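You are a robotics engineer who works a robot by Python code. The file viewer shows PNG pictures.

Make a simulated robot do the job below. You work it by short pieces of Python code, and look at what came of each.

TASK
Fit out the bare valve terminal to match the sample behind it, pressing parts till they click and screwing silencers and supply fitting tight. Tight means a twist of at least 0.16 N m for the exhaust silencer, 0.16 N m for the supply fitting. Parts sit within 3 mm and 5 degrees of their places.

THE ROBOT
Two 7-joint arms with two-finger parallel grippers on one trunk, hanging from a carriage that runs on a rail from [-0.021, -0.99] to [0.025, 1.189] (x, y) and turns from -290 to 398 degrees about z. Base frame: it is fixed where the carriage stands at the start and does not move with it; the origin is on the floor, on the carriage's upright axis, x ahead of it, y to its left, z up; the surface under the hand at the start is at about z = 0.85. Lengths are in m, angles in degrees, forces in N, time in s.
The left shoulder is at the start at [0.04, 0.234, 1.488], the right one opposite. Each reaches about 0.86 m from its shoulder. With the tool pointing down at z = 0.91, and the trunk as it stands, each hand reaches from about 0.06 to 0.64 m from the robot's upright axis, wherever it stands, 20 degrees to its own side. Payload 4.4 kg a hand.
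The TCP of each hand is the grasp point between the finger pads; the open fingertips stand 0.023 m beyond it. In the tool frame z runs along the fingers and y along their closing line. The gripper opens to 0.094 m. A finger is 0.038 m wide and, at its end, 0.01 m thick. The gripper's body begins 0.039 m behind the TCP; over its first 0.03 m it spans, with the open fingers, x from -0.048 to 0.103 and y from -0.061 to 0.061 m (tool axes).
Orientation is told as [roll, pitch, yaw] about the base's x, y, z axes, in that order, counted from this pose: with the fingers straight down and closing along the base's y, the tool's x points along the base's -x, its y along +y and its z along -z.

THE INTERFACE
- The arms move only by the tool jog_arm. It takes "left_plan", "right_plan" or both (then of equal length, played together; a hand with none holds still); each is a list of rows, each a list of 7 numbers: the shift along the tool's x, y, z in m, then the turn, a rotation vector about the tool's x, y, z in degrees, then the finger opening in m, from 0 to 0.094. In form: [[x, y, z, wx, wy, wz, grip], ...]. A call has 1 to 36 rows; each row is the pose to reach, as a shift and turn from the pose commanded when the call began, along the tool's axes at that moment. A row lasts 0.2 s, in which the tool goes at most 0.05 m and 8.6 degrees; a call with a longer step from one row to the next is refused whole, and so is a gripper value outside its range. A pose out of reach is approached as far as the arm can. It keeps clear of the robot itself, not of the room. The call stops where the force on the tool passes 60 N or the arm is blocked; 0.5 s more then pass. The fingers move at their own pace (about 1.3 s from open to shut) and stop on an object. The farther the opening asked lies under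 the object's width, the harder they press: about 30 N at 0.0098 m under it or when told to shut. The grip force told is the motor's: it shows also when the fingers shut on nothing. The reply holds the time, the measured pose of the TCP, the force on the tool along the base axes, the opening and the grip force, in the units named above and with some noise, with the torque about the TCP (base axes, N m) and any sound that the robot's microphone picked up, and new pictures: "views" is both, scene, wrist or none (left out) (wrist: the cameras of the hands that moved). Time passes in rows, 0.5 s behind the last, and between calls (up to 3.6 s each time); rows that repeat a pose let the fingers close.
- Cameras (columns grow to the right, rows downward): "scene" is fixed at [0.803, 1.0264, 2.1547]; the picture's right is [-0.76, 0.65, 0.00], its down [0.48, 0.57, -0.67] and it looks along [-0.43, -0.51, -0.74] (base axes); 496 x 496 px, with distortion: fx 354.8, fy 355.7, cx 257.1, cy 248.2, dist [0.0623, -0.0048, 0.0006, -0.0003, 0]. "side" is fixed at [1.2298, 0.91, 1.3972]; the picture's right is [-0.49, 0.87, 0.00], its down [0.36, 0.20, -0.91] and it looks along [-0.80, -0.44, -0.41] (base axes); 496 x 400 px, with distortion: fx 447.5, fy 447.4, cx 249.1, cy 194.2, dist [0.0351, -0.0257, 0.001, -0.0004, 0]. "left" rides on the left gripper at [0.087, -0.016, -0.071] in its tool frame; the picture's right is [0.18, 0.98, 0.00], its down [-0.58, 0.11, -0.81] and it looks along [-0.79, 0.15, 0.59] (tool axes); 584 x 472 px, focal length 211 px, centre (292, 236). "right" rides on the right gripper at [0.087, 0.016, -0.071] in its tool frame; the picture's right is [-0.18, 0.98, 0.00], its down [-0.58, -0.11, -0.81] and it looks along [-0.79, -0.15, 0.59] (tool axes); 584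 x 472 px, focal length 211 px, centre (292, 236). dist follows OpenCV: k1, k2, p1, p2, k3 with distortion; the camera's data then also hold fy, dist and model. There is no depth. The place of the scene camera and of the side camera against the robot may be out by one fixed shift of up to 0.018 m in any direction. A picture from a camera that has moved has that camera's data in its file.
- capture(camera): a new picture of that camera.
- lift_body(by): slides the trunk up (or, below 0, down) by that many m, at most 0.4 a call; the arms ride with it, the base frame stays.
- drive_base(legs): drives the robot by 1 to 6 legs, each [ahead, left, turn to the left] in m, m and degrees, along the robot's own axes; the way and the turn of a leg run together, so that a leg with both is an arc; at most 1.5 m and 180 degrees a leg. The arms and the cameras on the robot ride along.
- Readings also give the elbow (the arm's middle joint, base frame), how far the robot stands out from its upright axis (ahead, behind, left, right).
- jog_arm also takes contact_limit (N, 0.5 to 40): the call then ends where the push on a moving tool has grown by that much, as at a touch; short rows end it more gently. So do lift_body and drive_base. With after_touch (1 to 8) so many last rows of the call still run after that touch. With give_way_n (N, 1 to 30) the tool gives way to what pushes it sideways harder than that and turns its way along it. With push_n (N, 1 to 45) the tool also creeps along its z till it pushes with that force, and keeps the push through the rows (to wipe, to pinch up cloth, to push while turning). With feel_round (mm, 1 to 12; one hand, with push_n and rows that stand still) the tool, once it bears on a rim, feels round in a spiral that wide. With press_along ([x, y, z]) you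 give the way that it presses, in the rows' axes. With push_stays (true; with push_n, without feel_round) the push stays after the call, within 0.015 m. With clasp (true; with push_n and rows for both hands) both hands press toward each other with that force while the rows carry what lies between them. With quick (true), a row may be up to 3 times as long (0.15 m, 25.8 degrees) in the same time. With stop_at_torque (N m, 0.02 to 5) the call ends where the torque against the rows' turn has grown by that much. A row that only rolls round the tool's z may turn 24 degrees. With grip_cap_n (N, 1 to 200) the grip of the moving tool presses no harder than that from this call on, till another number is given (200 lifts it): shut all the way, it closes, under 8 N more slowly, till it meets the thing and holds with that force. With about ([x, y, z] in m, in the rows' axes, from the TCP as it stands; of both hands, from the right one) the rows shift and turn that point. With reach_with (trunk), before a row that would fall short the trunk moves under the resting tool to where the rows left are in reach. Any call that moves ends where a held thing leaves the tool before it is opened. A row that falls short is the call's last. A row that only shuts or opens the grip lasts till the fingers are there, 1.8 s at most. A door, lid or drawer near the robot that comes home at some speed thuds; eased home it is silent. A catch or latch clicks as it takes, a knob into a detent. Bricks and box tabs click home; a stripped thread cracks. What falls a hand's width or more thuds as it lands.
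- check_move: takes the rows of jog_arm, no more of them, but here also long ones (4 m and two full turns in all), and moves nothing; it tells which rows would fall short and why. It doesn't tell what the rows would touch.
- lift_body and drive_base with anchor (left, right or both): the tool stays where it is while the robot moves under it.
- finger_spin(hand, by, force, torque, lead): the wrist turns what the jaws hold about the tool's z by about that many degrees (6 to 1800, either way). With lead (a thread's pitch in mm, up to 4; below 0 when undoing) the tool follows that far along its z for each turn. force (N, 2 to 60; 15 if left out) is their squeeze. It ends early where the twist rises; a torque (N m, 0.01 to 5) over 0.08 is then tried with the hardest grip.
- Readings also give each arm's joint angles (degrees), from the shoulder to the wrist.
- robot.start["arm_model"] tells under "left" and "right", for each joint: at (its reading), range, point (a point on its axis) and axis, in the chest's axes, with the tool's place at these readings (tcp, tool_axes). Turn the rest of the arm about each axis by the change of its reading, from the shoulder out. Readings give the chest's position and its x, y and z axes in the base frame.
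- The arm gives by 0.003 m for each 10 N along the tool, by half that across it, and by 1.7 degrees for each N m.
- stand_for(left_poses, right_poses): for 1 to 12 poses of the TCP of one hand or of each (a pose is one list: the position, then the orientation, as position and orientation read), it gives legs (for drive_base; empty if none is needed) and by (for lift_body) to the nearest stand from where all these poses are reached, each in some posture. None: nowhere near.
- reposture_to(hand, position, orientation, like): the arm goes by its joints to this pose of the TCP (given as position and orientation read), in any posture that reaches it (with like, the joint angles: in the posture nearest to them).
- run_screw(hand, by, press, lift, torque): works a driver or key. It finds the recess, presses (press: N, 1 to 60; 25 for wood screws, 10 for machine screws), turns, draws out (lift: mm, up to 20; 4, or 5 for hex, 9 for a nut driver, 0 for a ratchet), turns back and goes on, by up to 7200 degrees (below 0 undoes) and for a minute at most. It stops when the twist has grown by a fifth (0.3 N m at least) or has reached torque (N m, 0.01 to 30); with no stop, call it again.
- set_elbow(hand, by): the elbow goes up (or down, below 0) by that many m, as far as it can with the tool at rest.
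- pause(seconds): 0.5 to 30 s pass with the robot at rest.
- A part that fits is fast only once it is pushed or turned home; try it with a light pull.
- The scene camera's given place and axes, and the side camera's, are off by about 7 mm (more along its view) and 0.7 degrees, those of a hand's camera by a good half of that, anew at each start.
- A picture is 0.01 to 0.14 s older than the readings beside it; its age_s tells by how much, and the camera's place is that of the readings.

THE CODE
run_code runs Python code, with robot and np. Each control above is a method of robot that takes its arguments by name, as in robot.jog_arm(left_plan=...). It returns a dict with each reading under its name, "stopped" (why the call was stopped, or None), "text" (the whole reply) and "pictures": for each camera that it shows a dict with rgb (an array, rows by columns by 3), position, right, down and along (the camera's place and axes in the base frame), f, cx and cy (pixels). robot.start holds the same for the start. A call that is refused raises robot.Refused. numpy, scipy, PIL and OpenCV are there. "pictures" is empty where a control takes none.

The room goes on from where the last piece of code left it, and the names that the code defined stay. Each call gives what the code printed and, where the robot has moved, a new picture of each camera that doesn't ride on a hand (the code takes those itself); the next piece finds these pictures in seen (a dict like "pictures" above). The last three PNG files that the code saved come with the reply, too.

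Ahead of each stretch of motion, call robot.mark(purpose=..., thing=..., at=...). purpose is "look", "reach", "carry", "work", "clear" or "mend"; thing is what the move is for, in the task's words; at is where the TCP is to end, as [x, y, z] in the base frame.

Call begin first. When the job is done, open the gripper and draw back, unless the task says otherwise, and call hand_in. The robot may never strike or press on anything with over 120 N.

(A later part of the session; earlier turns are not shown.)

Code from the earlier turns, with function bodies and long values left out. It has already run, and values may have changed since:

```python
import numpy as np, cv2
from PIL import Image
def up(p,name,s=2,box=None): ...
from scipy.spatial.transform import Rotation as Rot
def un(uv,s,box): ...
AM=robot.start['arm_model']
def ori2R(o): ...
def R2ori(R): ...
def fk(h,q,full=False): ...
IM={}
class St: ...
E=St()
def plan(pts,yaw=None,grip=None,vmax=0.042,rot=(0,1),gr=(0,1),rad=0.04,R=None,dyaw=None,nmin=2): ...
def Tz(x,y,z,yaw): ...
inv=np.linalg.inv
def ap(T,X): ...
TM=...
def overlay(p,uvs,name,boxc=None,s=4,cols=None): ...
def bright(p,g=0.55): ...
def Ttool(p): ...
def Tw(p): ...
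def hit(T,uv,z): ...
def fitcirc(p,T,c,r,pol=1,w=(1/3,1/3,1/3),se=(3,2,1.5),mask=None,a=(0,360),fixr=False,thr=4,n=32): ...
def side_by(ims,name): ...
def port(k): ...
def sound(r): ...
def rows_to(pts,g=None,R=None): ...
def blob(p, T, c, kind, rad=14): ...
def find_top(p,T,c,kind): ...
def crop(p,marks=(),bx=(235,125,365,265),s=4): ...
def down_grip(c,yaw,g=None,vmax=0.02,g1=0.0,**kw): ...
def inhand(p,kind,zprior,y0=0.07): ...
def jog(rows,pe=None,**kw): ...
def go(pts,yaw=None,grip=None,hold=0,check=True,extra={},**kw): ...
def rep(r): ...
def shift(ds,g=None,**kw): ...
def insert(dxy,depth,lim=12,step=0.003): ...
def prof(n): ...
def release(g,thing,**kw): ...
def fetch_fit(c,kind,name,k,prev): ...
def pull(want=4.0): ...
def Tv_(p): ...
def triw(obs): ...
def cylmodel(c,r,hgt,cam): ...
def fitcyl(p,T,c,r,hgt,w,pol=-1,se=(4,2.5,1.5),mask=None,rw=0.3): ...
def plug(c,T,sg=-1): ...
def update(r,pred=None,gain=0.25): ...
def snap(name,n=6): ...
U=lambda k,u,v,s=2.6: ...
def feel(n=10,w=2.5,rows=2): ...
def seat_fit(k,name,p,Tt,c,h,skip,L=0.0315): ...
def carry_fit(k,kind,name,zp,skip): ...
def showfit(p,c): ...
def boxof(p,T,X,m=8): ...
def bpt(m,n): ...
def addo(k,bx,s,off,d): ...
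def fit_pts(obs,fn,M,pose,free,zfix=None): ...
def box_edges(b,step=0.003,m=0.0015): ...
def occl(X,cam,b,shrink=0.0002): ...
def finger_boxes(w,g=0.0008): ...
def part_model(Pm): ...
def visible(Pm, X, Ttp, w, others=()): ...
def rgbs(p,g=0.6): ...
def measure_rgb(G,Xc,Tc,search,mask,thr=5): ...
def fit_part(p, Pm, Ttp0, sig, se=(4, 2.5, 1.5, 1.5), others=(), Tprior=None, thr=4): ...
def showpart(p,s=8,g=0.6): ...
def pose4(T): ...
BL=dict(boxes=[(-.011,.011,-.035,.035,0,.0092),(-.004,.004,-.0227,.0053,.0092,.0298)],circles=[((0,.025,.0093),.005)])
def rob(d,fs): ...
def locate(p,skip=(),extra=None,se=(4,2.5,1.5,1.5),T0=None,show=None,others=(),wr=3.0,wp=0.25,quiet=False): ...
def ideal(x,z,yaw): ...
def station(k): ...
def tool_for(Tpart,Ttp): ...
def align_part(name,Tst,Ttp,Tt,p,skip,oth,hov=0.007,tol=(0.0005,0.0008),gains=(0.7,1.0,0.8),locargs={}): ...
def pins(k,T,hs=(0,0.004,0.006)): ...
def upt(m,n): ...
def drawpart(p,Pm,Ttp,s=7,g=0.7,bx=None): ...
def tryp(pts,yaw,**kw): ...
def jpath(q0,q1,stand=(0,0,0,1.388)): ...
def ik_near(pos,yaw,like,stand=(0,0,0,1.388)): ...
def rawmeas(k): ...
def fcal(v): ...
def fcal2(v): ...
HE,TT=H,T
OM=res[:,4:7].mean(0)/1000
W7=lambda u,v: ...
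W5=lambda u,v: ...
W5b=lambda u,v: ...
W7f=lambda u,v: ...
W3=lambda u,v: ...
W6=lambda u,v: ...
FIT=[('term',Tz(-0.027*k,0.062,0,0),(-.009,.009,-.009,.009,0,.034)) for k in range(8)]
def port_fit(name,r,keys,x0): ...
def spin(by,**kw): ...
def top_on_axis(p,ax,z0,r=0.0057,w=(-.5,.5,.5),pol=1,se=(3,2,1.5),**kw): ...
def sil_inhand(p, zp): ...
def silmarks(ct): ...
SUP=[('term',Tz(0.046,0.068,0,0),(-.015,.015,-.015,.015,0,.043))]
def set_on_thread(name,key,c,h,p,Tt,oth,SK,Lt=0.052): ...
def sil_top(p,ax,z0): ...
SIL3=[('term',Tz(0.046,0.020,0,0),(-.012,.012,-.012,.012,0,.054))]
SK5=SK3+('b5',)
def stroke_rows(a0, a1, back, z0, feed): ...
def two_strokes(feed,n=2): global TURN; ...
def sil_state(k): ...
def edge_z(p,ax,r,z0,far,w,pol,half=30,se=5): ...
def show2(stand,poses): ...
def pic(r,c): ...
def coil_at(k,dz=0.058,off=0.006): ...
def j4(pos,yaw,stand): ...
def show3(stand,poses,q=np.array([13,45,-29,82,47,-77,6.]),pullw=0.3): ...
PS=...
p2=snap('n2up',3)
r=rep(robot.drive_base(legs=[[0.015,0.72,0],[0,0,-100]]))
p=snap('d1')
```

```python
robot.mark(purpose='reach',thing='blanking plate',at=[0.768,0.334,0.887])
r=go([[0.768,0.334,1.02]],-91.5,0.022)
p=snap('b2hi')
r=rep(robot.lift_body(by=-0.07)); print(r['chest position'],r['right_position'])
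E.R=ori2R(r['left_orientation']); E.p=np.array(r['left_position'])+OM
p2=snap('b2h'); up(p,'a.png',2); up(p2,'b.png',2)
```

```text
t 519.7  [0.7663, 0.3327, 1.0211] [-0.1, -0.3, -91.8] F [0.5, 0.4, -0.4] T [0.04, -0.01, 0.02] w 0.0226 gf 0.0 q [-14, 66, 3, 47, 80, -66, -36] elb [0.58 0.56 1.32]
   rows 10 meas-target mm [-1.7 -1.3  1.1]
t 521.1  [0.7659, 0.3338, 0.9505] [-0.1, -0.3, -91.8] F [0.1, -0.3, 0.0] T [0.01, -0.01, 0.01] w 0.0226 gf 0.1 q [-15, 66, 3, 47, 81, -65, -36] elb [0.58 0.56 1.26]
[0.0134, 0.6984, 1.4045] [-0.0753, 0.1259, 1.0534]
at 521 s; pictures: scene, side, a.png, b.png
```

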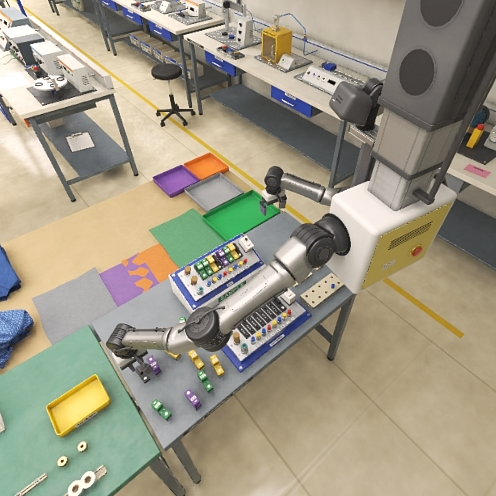

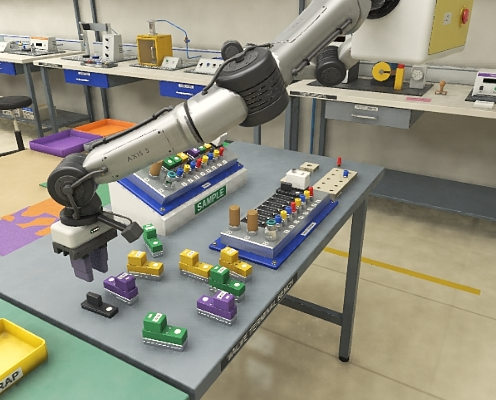

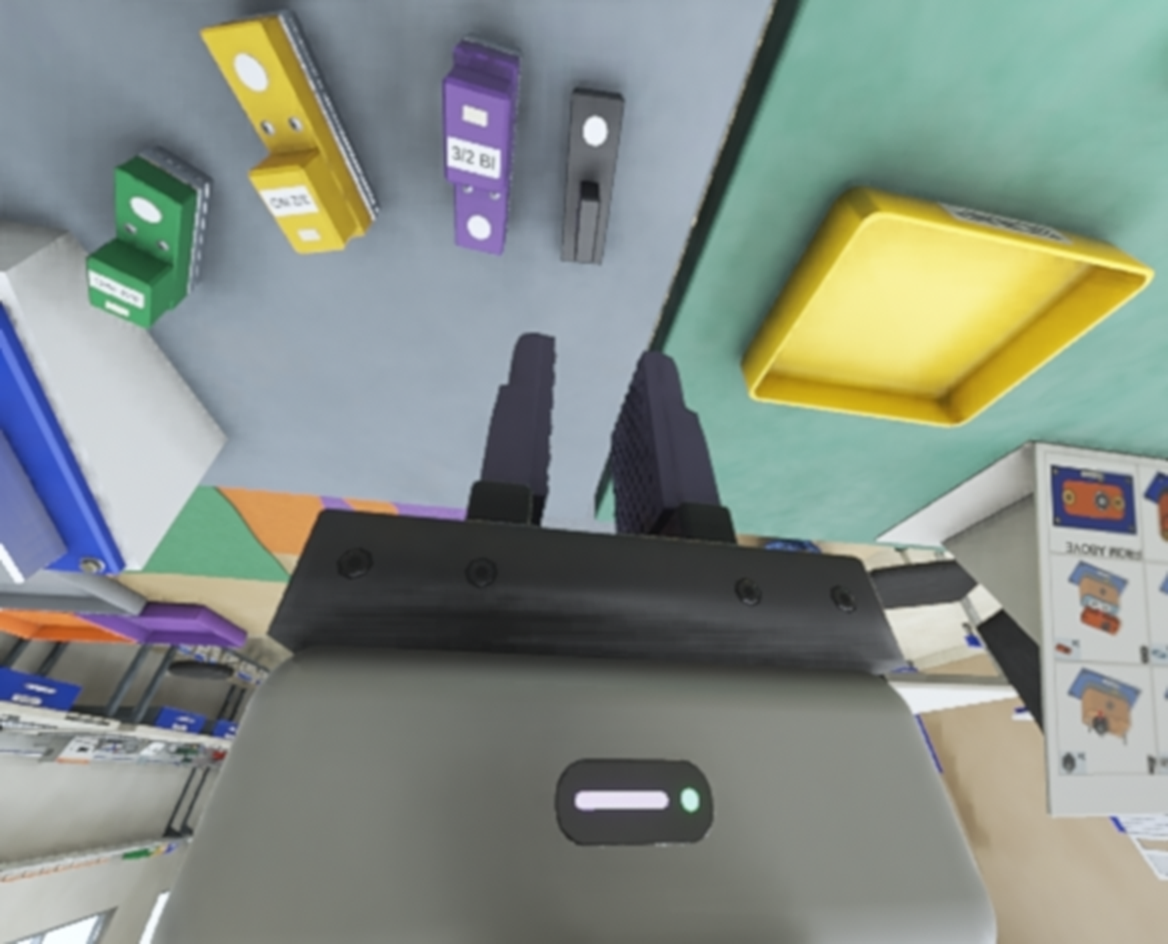

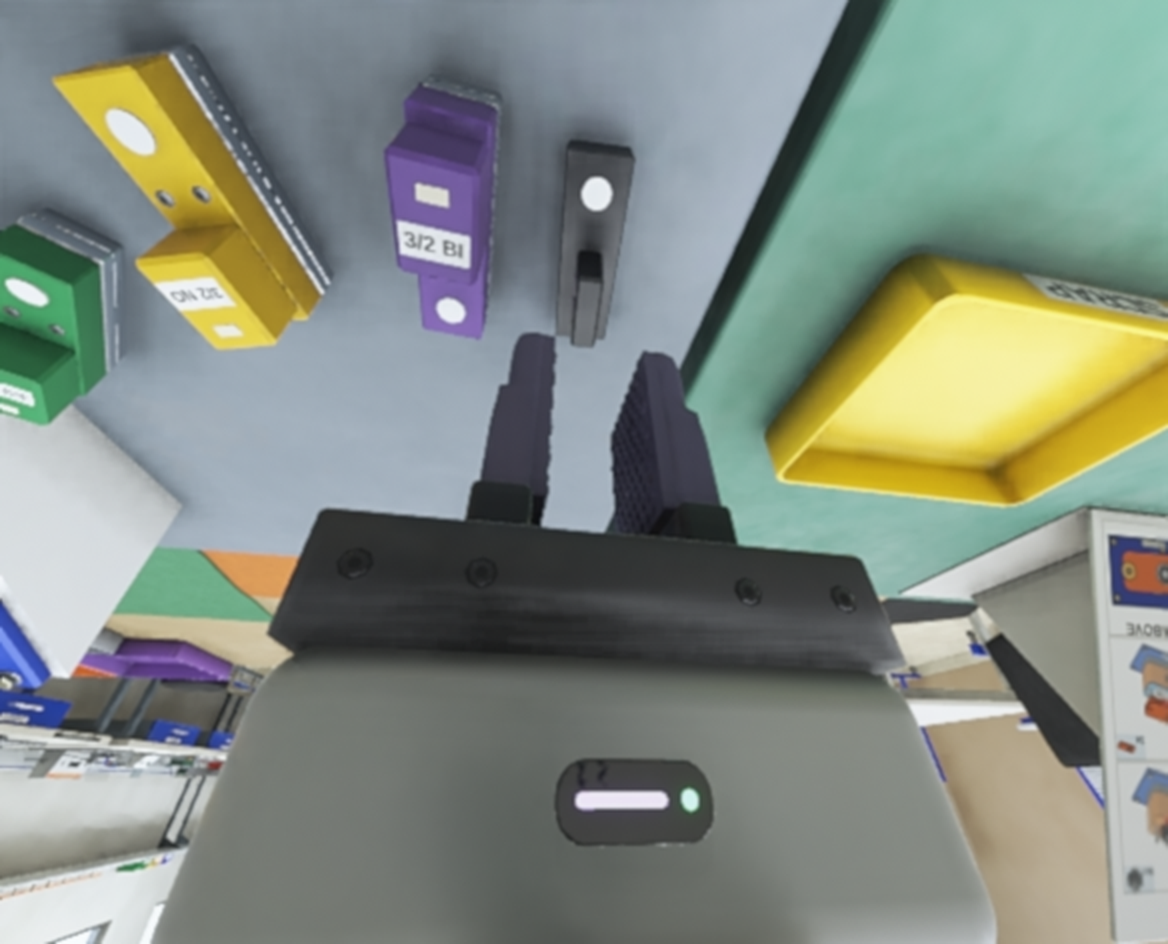

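```python
p=IM['b2h']; ph=IM['b2hi']
def h2(uv): return un(uv,2,(0,0))
print('dot',hit(Tw(p),h2((596,193)),0.861),hit(Tw(ph),h2((595,131)),0.861),triw([(Tw(p),h2((596,193))),(Tw(ph),h2((595,131)))]))
for n,uv,z in [('fl',(568,149),.861),('fr',(634,153),.861),('rl',(557,335),.861),('rr',(606,338),.861),('finf',(589.5,277),.881),('finr',(583,345.5),.881)]: print(n,hit(Tw(p),h2(uv),z).round(4))
d=hit(Tw(p),h2((596,193)),0.861); c=hit(Tw(p),h2((581.5,336.5)),0.861); th=np.degrees(np.arctan2(-(d-c)[0],(d-c)[1])); print(th)
T0=Tz(*(d[:2]-0.0245*(d-c)[:2]/np.linalg.norm((d-c)[:2])),0.851,th)
Ttp=fit_part(p,BL,inv(Ttool(p))@T0,[3,3,1,.3,.3,3]); Tb2=Ttool(p)@Ttp; print(pose4(Tb2))
im1=showpart(p,8)
Ttp=fit_part(ph,BL,inv(Ttool(ph))@T0,[3,3,1,.3,.3,3]); print(pose4(Ttool(ph)@Ttp))
side_by([im1,showpart(ph,8)],'a.png')
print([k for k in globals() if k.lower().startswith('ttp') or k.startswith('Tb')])
```

```text
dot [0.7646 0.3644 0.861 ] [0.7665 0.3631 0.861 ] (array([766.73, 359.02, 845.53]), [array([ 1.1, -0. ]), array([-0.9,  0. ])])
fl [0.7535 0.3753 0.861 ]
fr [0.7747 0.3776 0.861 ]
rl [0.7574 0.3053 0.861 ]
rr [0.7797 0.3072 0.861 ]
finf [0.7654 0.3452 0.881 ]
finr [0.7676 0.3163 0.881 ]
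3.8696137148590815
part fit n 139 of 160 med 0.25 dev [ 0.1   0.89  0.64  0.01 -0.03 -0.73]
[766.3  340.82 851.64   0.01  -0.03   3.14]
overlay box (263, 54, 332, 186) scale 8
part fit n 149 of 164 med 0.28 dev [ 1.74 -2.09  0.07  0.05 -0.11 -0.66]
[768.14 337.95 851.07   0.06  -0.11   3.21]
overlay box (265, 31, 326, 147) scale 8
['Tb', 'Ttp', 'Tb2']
at 521 s; pictures: a.png
```

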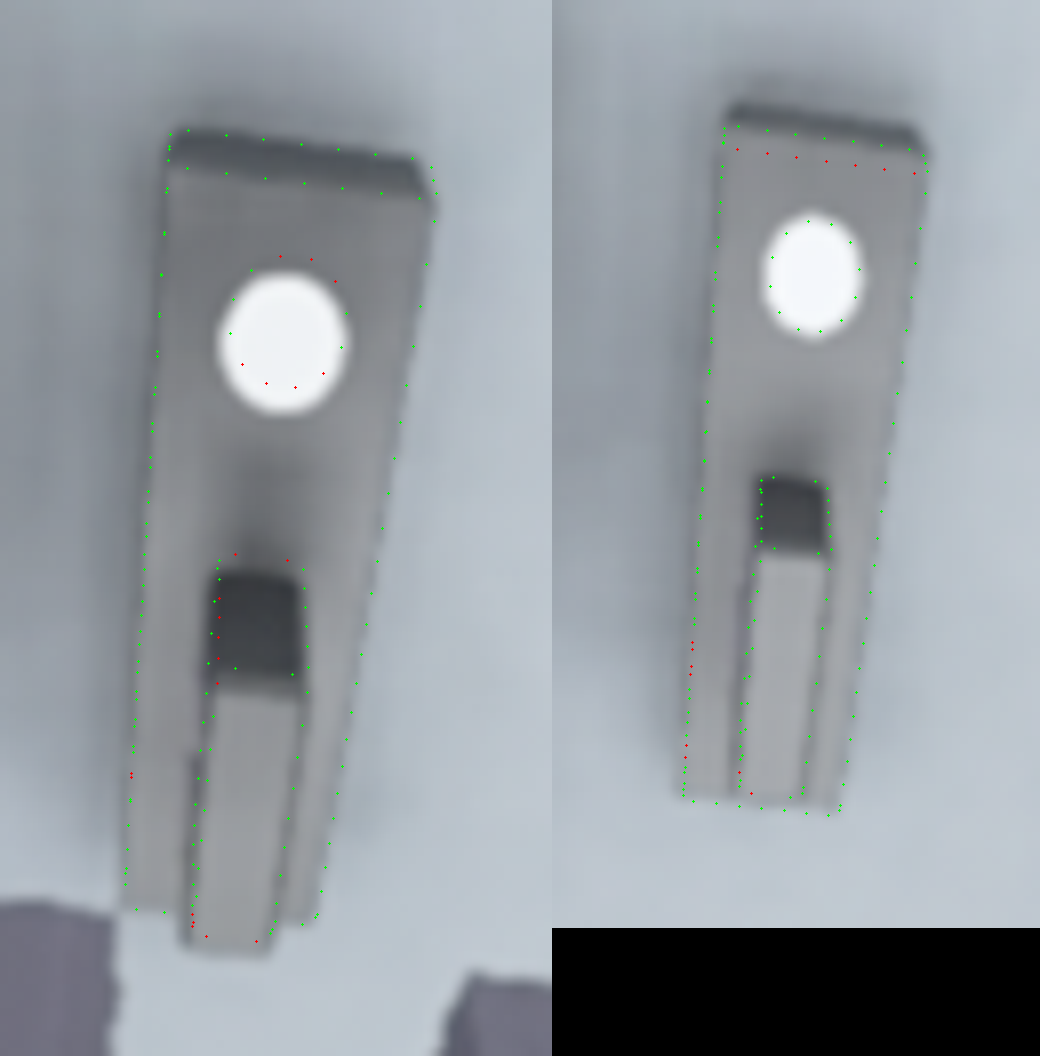

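```python
c=ap(Tb2,np.array([0,-0.007,0])); c[2]=0.888
d=c-p['tcp']; print(c,d)
robot.mark(purpose='reach',thing='blanking plate',at=[float(v) for v in c])
E.p=p['tcp'].copy()
rows,pe,_=plan([c+[0,0,0.03],c],-86.8,None,vmax=0.02,rot=(0,0.5),rad=0.01)
print(robot.check_move(left_plan=rows)['text'][:200])
r=jog(rows+[rows[-1][:6]+[0.0]],pe)
p=snap('b2c')
side_by([crop(p,bx=(220,90,380,270),s=4),crop(IM['b1s'],bx=(220,90,380,270),s=4)],'a.png')
```

```text
[0.7667 0.3338 0.888 ] [ 0.001  -0.0002 -0.063 ]
every row is in reach
t 523.4  [0.7679, 0.3331, 0.8872] [0.1, 0.0, -86.7] F [0.1, -0.2, 0.2] T [-0.01, 0.01, -0.04] w 0.0093 gf 30.3 q [8, 58, -6, 23, 73, -62, -45] elb [0.53 0.5  1.21]
overlay box (220, 90, 380, 270) scale 4
overlay box (220, 90, 380, 270) scale 4
at 523 s; pictures: scene, side, a.png
```

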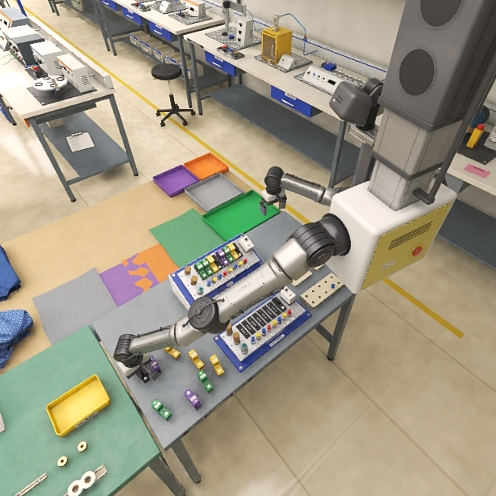

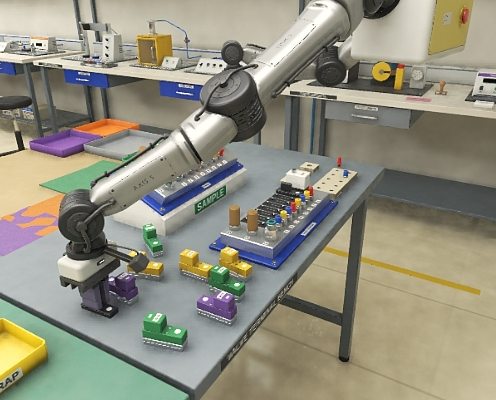

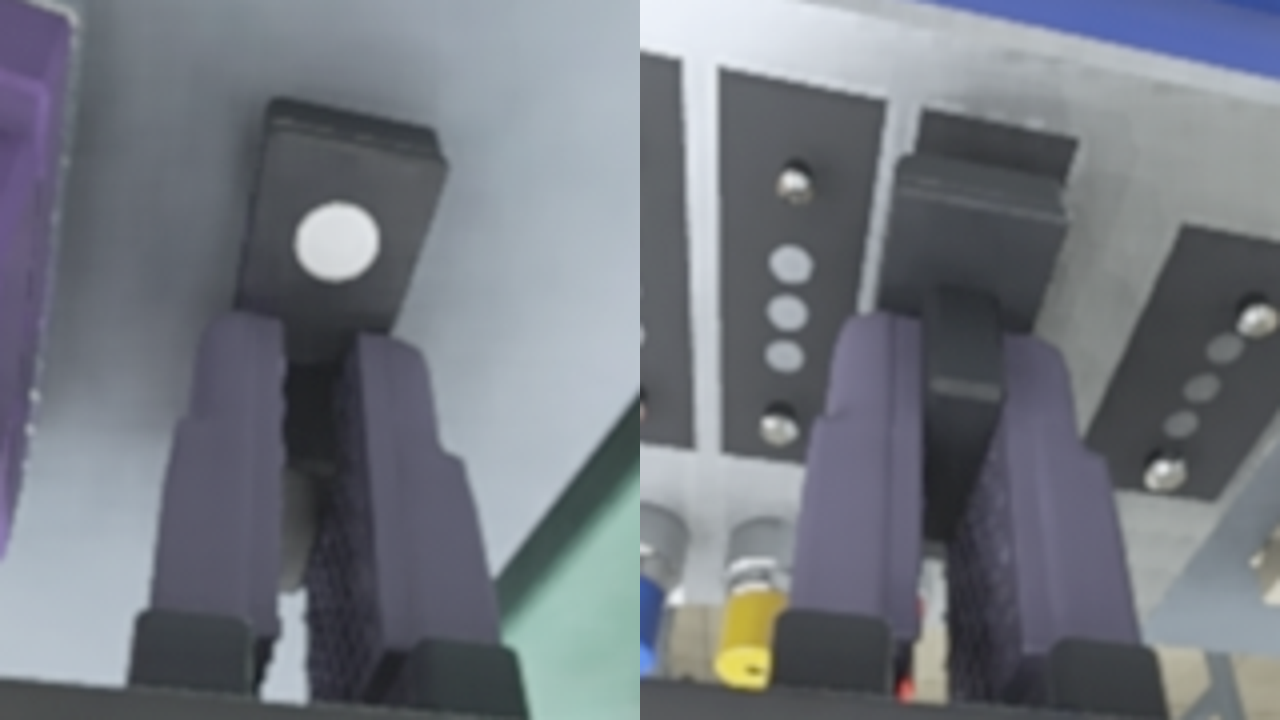

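```python
p=IM['b2c']
BL2={'boxes':[(-0.0112,0.0112,-0.0355,0.0355,0,0.0105),(-0.0047,0.0047,-0.024,0.004,0.0105,0.031)],'circles':[((0,0.023,0.0108),0.0052)]}
T0=ideal(-0.007*-1,0.0372,90)
for yaw in (90,-90):
    print(yaw,ap(ideal(0.007,0.0372,yaw),np.array([0,0.023,0.011])))
T0=[ideal(0.007,0.0372,y_) for y_ in (90,-90) if ap(ideal(0.007,0.0372,y_),np.array([0,0.023,0.011]))[0]>0.02][0]
Ttp=fit_part(p,BL2,T0,[0.5,3,0.7,1,0.3,0.5]); print(pose4(Ttp)); im=showpart(p,8); im.save('a.png')
robot.mark(purpose='carry',thing='blanking plate',at=[float(v) for v in (station(4)@inv(Ttp))[:3,3]])
r=rep(robot.lift_body(by=0.045)); print(r['chest position'])
E.p=np.array(r['left_position'])+OM
Tg=station(4)@inv(T0); g=Tg[:3,3]+[0,0,0.017]; yw=R2ori(Tg[:3,:3])[2]; print(g,yw)
r=go([[E.p[0]-0.01,E.p[1],1.0],[0.39,0.45,1.012],g+[0,0,0.02],g],yw,rad=0.035)
p=snap('b2s'); up(p,'b.png',2)
```

```text
90 [0.03   0.     0.0262]
-90 [-0.016   0.      0.0262]
part fit n 55 of 63 med 0.29 dev [ 0.01 -0.95  0.19 -0.04 -0.   -0.1 ]
[  6.05   0.06  37.01 179.96   0.    90.1 ]
overlay box (263, 97, 346, 250) scale 7
t 524.6  [0.7678, 0.3338, 0.9302] [0.1, 0.0, -86.7] F [0.1, -0.1, -0.7] T [0.0, -0.04, 0.02] w 0.0093 gf 29.9 q [8, 58, -7, 23, 74, -62, -45] elb [0.54 0.5  1.25]
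[0.015, 0.6983, 1.4494]
[0.3069 0.4601 0.9445] -91.16594912928157
t 528.3  [0.3051, 0.4576, 0.9442] [0.1, 0.4, -90.6] F [-0.1, 0.3, -0.6] T [0.02, -0.02, 0.01] w 0.0093 gf 30.4 q [-34, 40, -10, 124, 26, -80, 38] elb [0.49 0.71 1.19]
   rows 17 meas-target mm [-1.8 -2.5 -0.3]
at 528 s; pictures: scene, side, a.png, b.png
```

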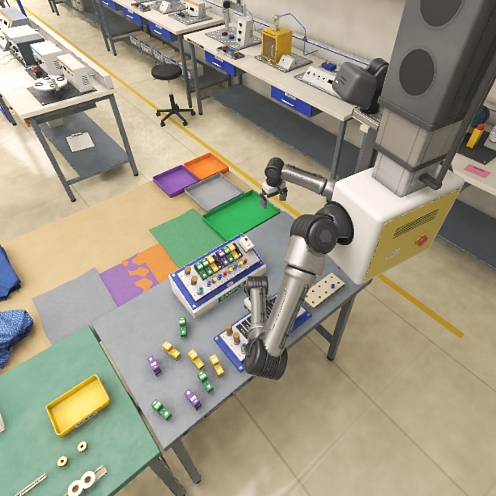

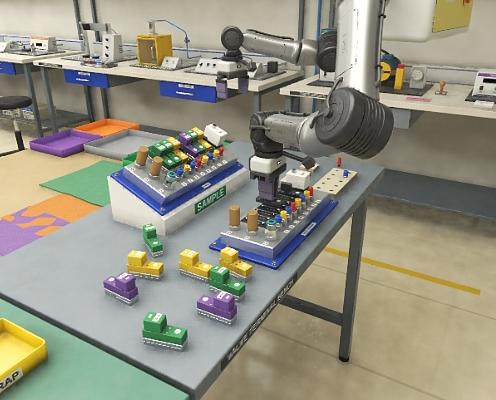

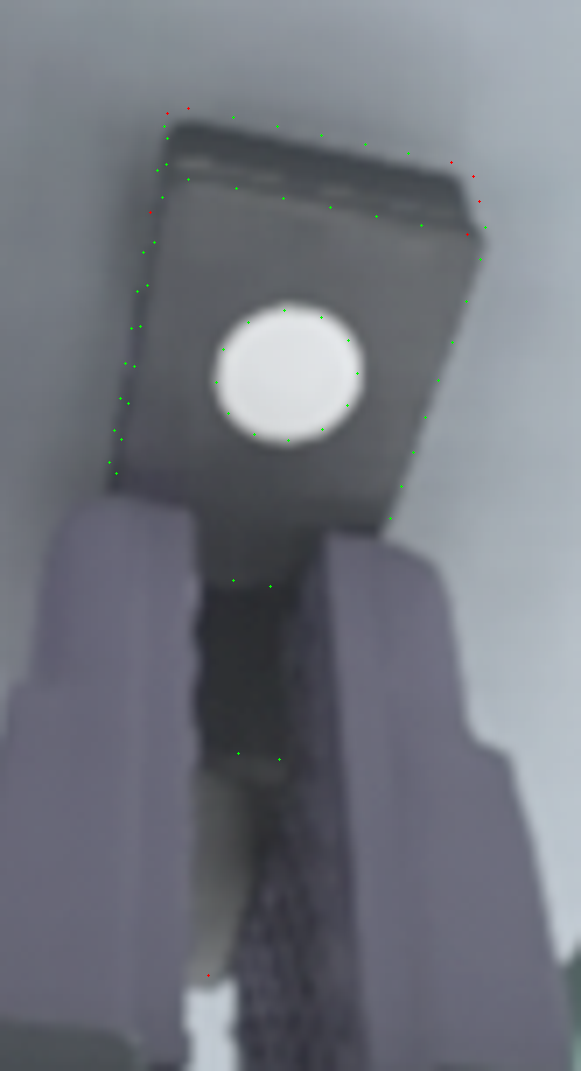

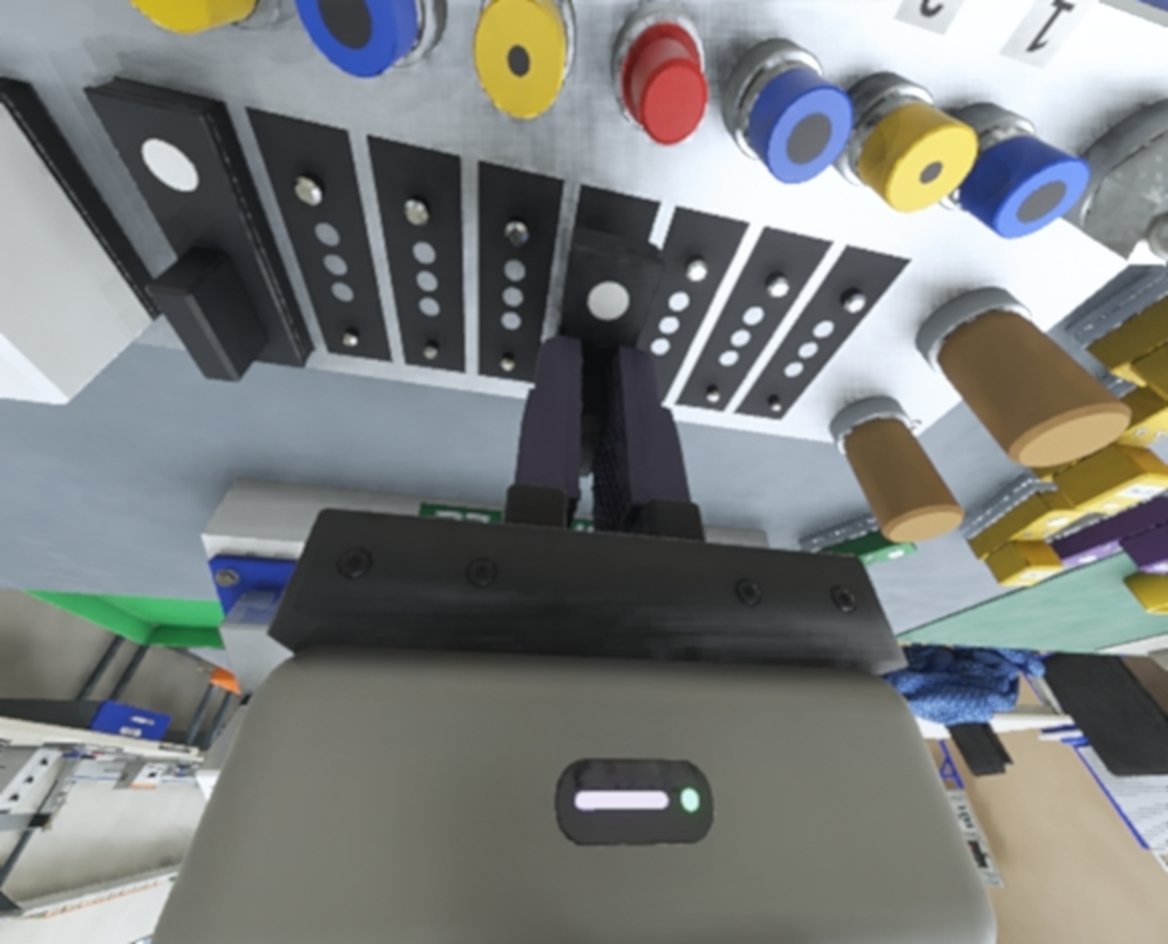

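```python
print(TM)
p=IM['b2s']
BX=lambda x0,x1,y0,y1,z0,z1:tuple(v/1000 for v in (x0,x1,y0,y1,z0,z1))
oth=FIT+SUP+SIL3+[('tool',Ttp,BX(-12,12,-37,37,0,12)),('term',Tz(-0.189,0,0,0),BX(-12,12,-37,37,0,12)),('term',Tz(-0.189,0,0,0),BX(-5,5,-25,5,0,32))]
Tt=locate(p,SK5+('s4',),others=oth,se=(10,6,3,1.5,1.5),show='a.png')
Tc=Tv_(p)
for z in (0.0095,0.0105,0.0115):
    X=hit(Tc,h2((171,165)),TT[2,3]+z); print(z,(ap(inv(station(8)),X)*1000).round(2))
print(pose4(inv(station(4))@Tt@Ttp))
```

```text
{'pitch': 27.0, 'gx': np.float64(11.457782552311874), 'gy': np.float64(35.87344149401015), 'dr': np.float64(2.8891681359874757), 'dp': np.float64(9.015395346465654), 'fy': np.float64(61.94978177132892), 'fh': np.float64(12.266961552567397), 'fr': np.float64(5.3276841944713595), 'bx': 45.95, 'b5': -28.0, 'b3': 19.9, 'b1': 67.85, 'bh': 10.8, 'br': 6.85, 'br1': 8.75, 'cx': np.float64(-236.5319875864215), 'cy': np.float64(2.0077276382833196), 'cgx': np.float64(16.952277872454186), 'cgy': np.float64(28.887993158933632), 'fx': np.float64(-0.011674720295622864)}
locate n 277 med 0.134 bias -0.39 tcp vis [305.82 458.41 944.97] [  0.03   0.46 -90.62] vis-read [ 0.7 -0.7  0.1] [-0.04  0.02 -0.02]
overlay box (112, 40, 464, 224) scale 3
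0.0095 [-0.66 23.61  9.5 ]
0.0105 [ 0.07 24.06 10.5 ]
0.0115 [ 0.81 24.52 11.5 ]
[-1.05 -2.37 17.68  0.43 -0.03  0.44]
at 528 s; pictures: a.png
```

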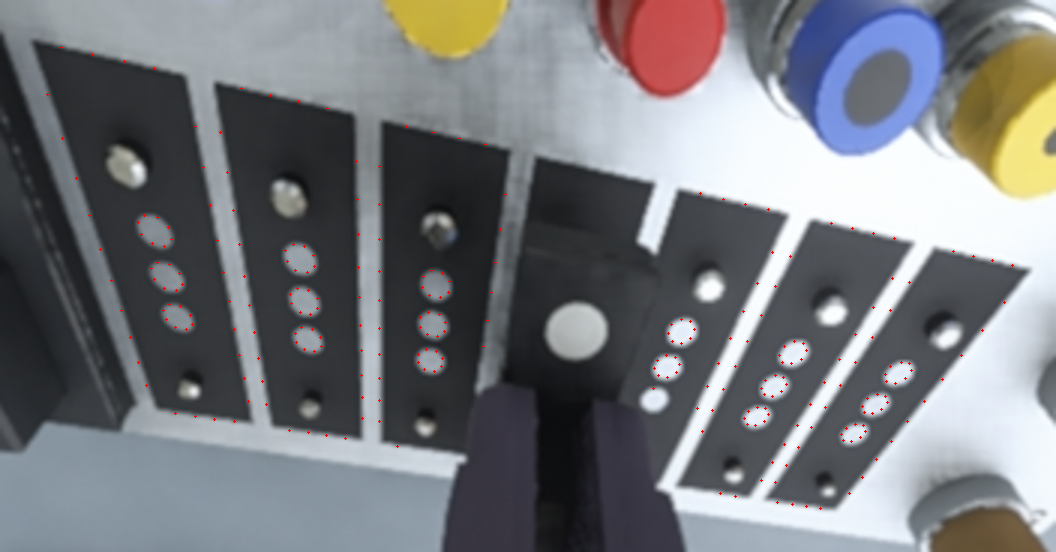

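```python
for z in (0.0255,0.0268,0.028):
    c0=hit(HE,h2((608,300)),z); c,r_,n,m=fitcirc(p,HE,c0,0.0055,pol=-1); print((c*1000).round(2),round(r_*1000,2),n,round(m,2))
c8=hit(Tv_(p),h2((171,165)),TT[2,3]+0.0104); c8,r8,n,m=fitcirc(p,Tv_(p),c8,0.0055,pol=-1); print((ap(inv(station(8)),c8)*1000).round(2),r8,n,m)
```

```text
[29.63  0.   25.5 ] 5.24 32 0.03
[28.87  0.24 26.8 ] 5.31 32 0.03
[28.17  0.45 28.  ] 5.38 32 0.03
[-0.27 23.78 10.4 ] 0.005220606154234019 32 0.15370304636815982
at 528 s; pictures: none, as the robot has not moved
```

```python
Ttp=ideal(0.0056,0.0362,90)
def align(name,Tst,Ttp,Tt,skip,oth,hov=0.009,gains=(0.8,1.0),tol=(0.0005,0.0006),se=(6,3,1.5,1.5)):
    p=None
    for it,gain in enumerate(gains):
        D=inv(Tst)@Tt@Ttp; e=Tst[:3,3]-(Tt@Ttp)[:3,3]
        dR=Rot.from_matrix(Tst[:3,:3]@(Tt@Ttp)[:3,:3].T).as_rotvec(degrees=True)
        print('part in station',pose4(D))
        if np.hypot(*e[:2])<tol[min(it,1)] and abs(dR[2])<0.6 and -e[2]<hov+0.003: return p,Tt
        dR=np.where(abs(dR)>0.35,dR,0); Rn=Rot.from_rotvec(dR,degrees=True).as_matrix()
        arm=(Tt@Ttp)[:3,3]-Tt[:3,3]; e=e-(Rn@arm-arm)
        d=np.r_[e[:2]*gain,min(0,e[2]+hov)]
        r=jog(rows_to([E.p+d*[0.8,0.8,0.5],E.p+d],R=Rn@E.R),E.p+d); p=snap('%s_a%d'%(name,it)); Tt=locate(p,skip,others=oth,se=se)
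        assert r['left_contact_force'][2]<2.5
    print('part in station',pose4(inv(Tst)@Tt@Ttp)); return p,Tt
oth=FIT+SUP+SIL3+[('tool',Ttp,BX(-12,12,-37,37,0,12)),('term',Tz(-0.189,0,0,0),BX(-12,12,-37,37,0,12)),('term',Tz(-0.189,0,0,0),BX(-5,5,-25,5,0,32))]
p,Tt=align('b2',station(4),Ttp,Tt,SK5+('s4',),oth)
crop(p,bx=(230,70,380,230),s=6).save('a.png')
```

```text
part in station [-1.06 -2.83 18.49  0.46 -0.03  0.54]
t 529.2  [0.3054, 0.4588, 0.9378] [0.1, -0.2, -91.6] F [-0.3, 0.0, -0.9] T [0.02, 0.01, 0.02] w 0.0093 gf 29.7 q [-35, 40, -11, 123, 25, -78, 37] elb [0.49 0.71 1.19]
locate n 270 med 0.142 bias -0.37 tcp vis [306.38 460.07 937.16] [  0.01  -0.21 -91.7 ] vis-read [ 0.6  0.4 -0.3] [-0.02  0.03  0.01]
part in station [-0.44 -1.58 10.62 -0.21 -0.01 -0.54]
t 529.8  [0.3069, 0.4604, 0.9349] [0.1, -0.2, -90.7] F [0.8, 0.4, 0.0] T [-0.03, 0.0, 0.01] w 0.0093 gf 29.7 q [-35, 39, -10, 123, 24, -78, 38] elb [0.49 0.72 1.19]
locate n 264 med 0.144 bias -0.36 tcp vis [306.51 461.89 934.08] [  0.01  -0.2  -90.84] vis-read [-0.1 -0.1 -0.3] [-0.05 -0.   -0.1 ]
part in station [-0.42  0.25  7.54 -0.2  -0.01  0.32]
overlay box (230, 70, 380, 230) scale 6
at 530 s; pictures: scene, side, a.png
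```

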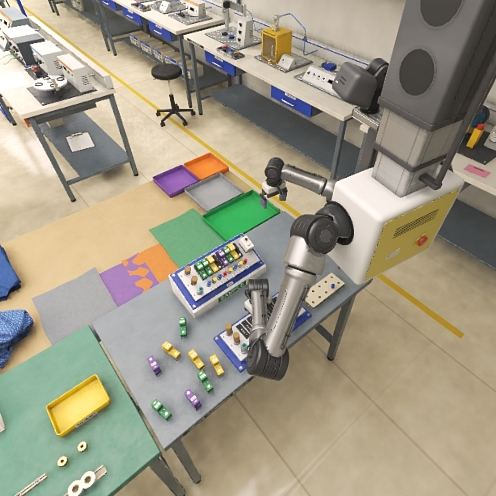

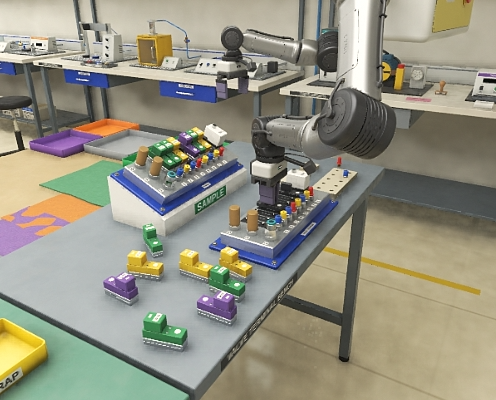

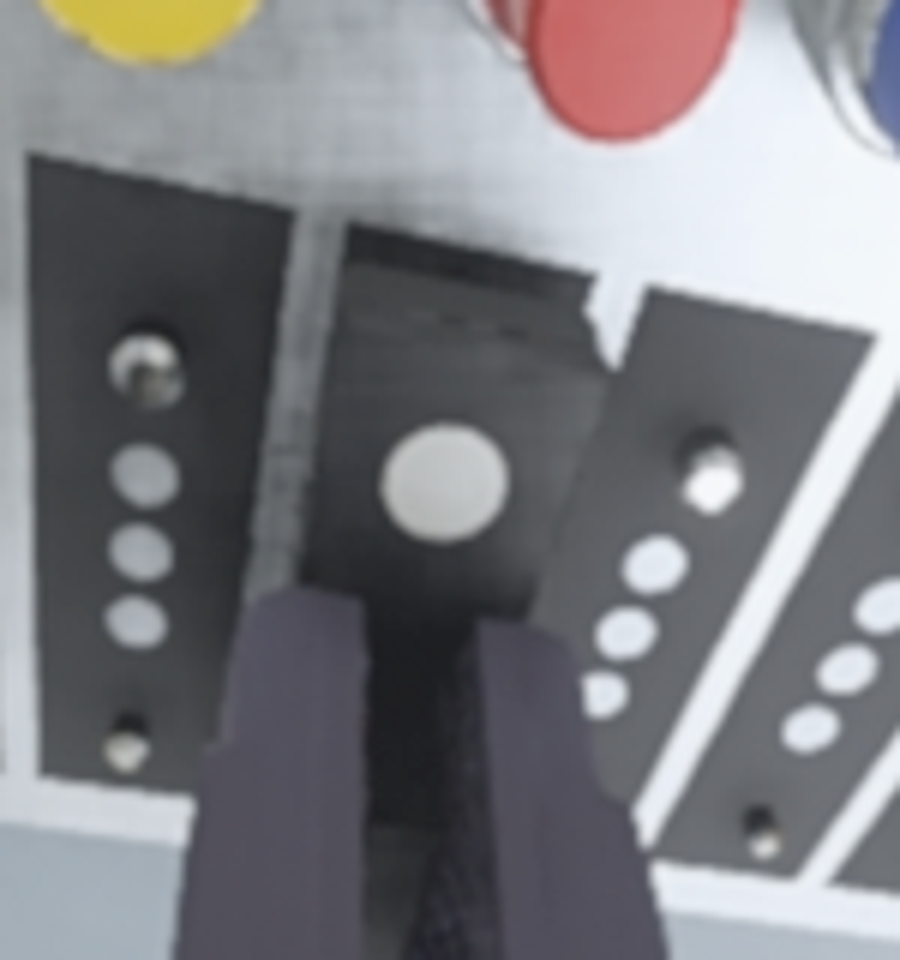

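```python
robot.mark(purpose='work',thing='blanking plate',at=[float(E.p[0]),float(E.p[1]),float(E.p[2]-0.0075)])
r=feel(13,2.5)
p=snap('b2i'); Tt=locate(p,SK5+('s4',),others=oth,se=(6,3,1.5,1.5)); print(pose4(inv(station(4))@Tt@Ttp))
print(r['text'][:600])
crop(p,bx=(230,70,380,230),s=6).save('a.png')
```

```text
t 532.1 STOP stopped in row 2 (left hand): it sank and bears again, or is held from two sides; the commanded pose is now the measured one [0.3076, 0.4614, 0.9275] [0.1, 0.1, -90.9] F [2.0, -2.0, -0.5] T [-0.03, 0.01, -0.01] w 0.0093 gf 29.8 q [-34, 39, -11, 122, 24, -77, 37] elb [0.49 0.71 1.19]
    {'left_mean force': [-0.32, 0.97, 5.74], 'the left tool went since the first touch': [0.0002, -0.0001, -0.0008], 'heard': 'snap', 'stopped in row 2 (left hand)': 'it sank and bears again, or is held from two sides; the commanded pose is now the measured one'}
locate n 260 med 0.144 bias -0.37 tcp vis [306.91 461.86 927.24] [ -0.05   0.03 -90.9 ] vis-read [-0.2 -0.4 -0.5] [-0.13 -0.02  0.01]
[-0.06  0.36  0.72  0.03  0.05  0.26]
time_s: 532.1
left_position: [0.3076, 0.4614, 0.9275]
left_orientation: [0.1, 0.1, -90.9]
left_contact_force: [2.0, -2.0, -0.5]
left_mean force: [-0.32, 0.97, 5.74]
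left_ft_torque: [-0.03, 0.01, -0.01]
left_grip_width: 0.0093
left_grasp_force: 29.8
left_joint angles: [-34.4, 38.8, -10.9, 121.7, 24.2, -77.4, 37.3]
left_elbow: [0.4867, 0.7122, 1.1894]
right_position: [-0.0746, 0.1264, 1.0963]
right_orientation: [0.0, -0.1, -100.6]
right_contact_force: [0.5, -0.3, 0.4]
right_mean force: [0.07, -0.12, 0.01]
right_ft_torque: [0.01, 0.0, -0.01]
right_grip_width: 0.0939
right_grasp_force: 0.1
right_j
overlay box (230, 70, 380, 230) scale 6
at 532 s; pictures: scene, side, a.png
```

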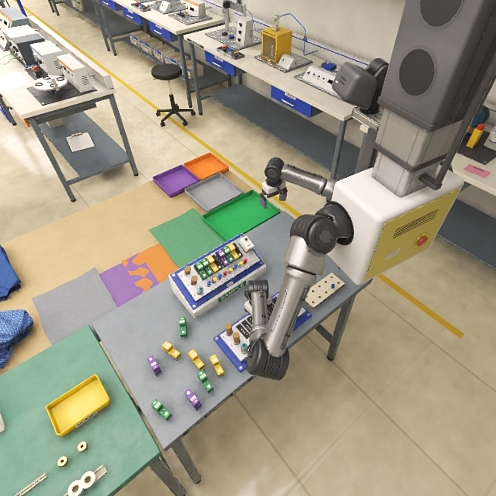

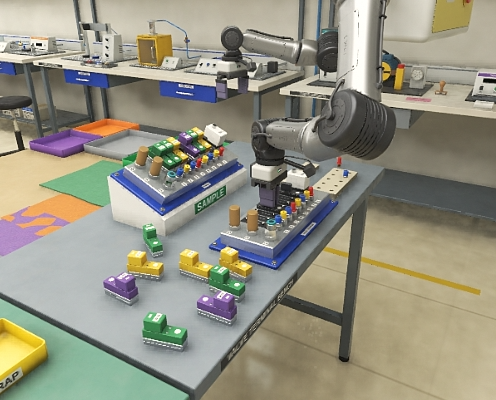

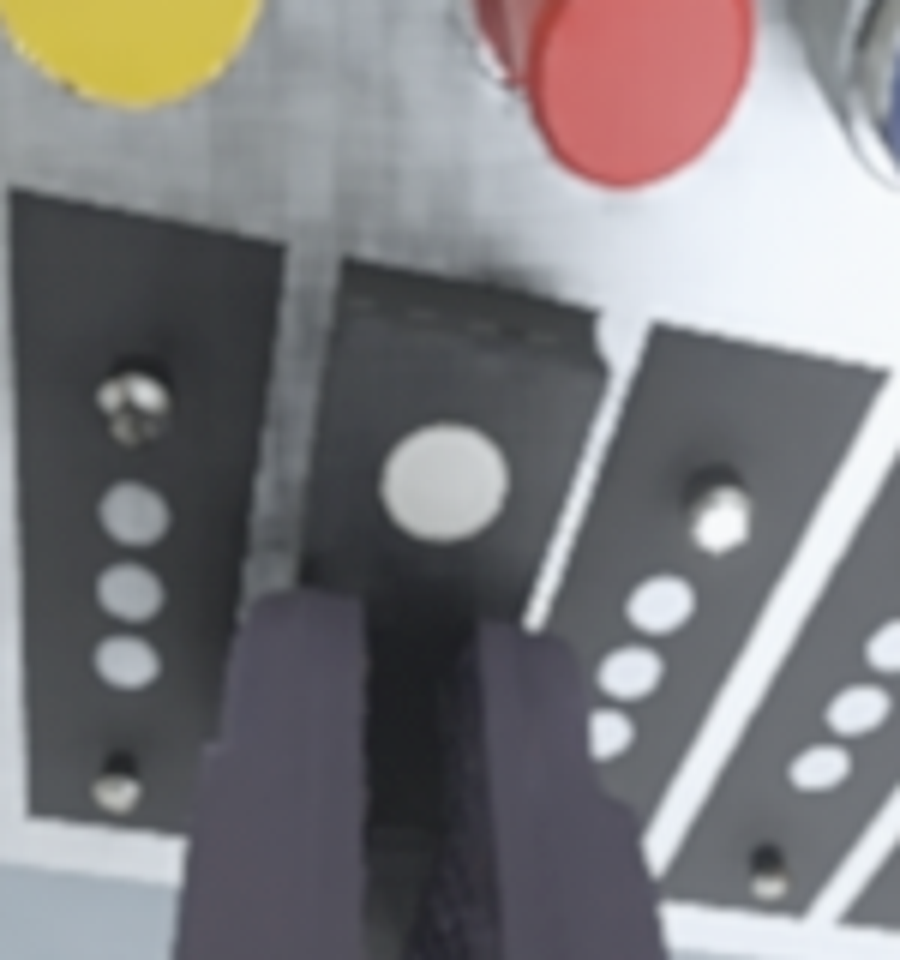

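```python
r=pull(4.0)
if r['held']: release(0.02,'blanking plate')
overlay(bright(IM['b2h'],0.85),[np.zeros((0,2))],'a.png',(15,10,265,190),4)
overlay(bright(IM['b2hi'],0.85),[np.zeros((0,2))],'b.png',(35,0,275,175),5)
overlay(bright(IM['b2c'],0.85),[np.zeros((0,2))],'c.png',(0,60,290,330),4)
```

```text
t 532.9  [0.3076, 0.4614, 0.9275] [0.1, 0.1, -90.9] F [0.8, -0.1, -3.9] T [-0.07, 0.0, 0.0] w 0.0093 gf 29.6 q [-34, 39, -11, 122, 24, -77, 37] elb [0.49 0.71 1.18]
   pull 1.4 mm, rose 0.0, held True
t 534.3  [0.308, 0.4617, 0.9275] [0.1, 0.2, -90.9] F [-0.4, 0.4, -0.2] T [0.0, 0.01, -0.02] w 0.0202 gf 0.2 q [-34, 39, -11, 122, 24, -77, 37] elb [0.49 0.71 1.19]
    {'left_mean force': [0.75, 0.22, -0.57]}
overlay box (15, 10, 265, 190) scale 4
overlay box (35, 0, 275, 175) scale 5
overlay box (0, 60, 290, 330) scale 4
at 534 s; pictures: scene, side, a.png, b.png, c.png
```

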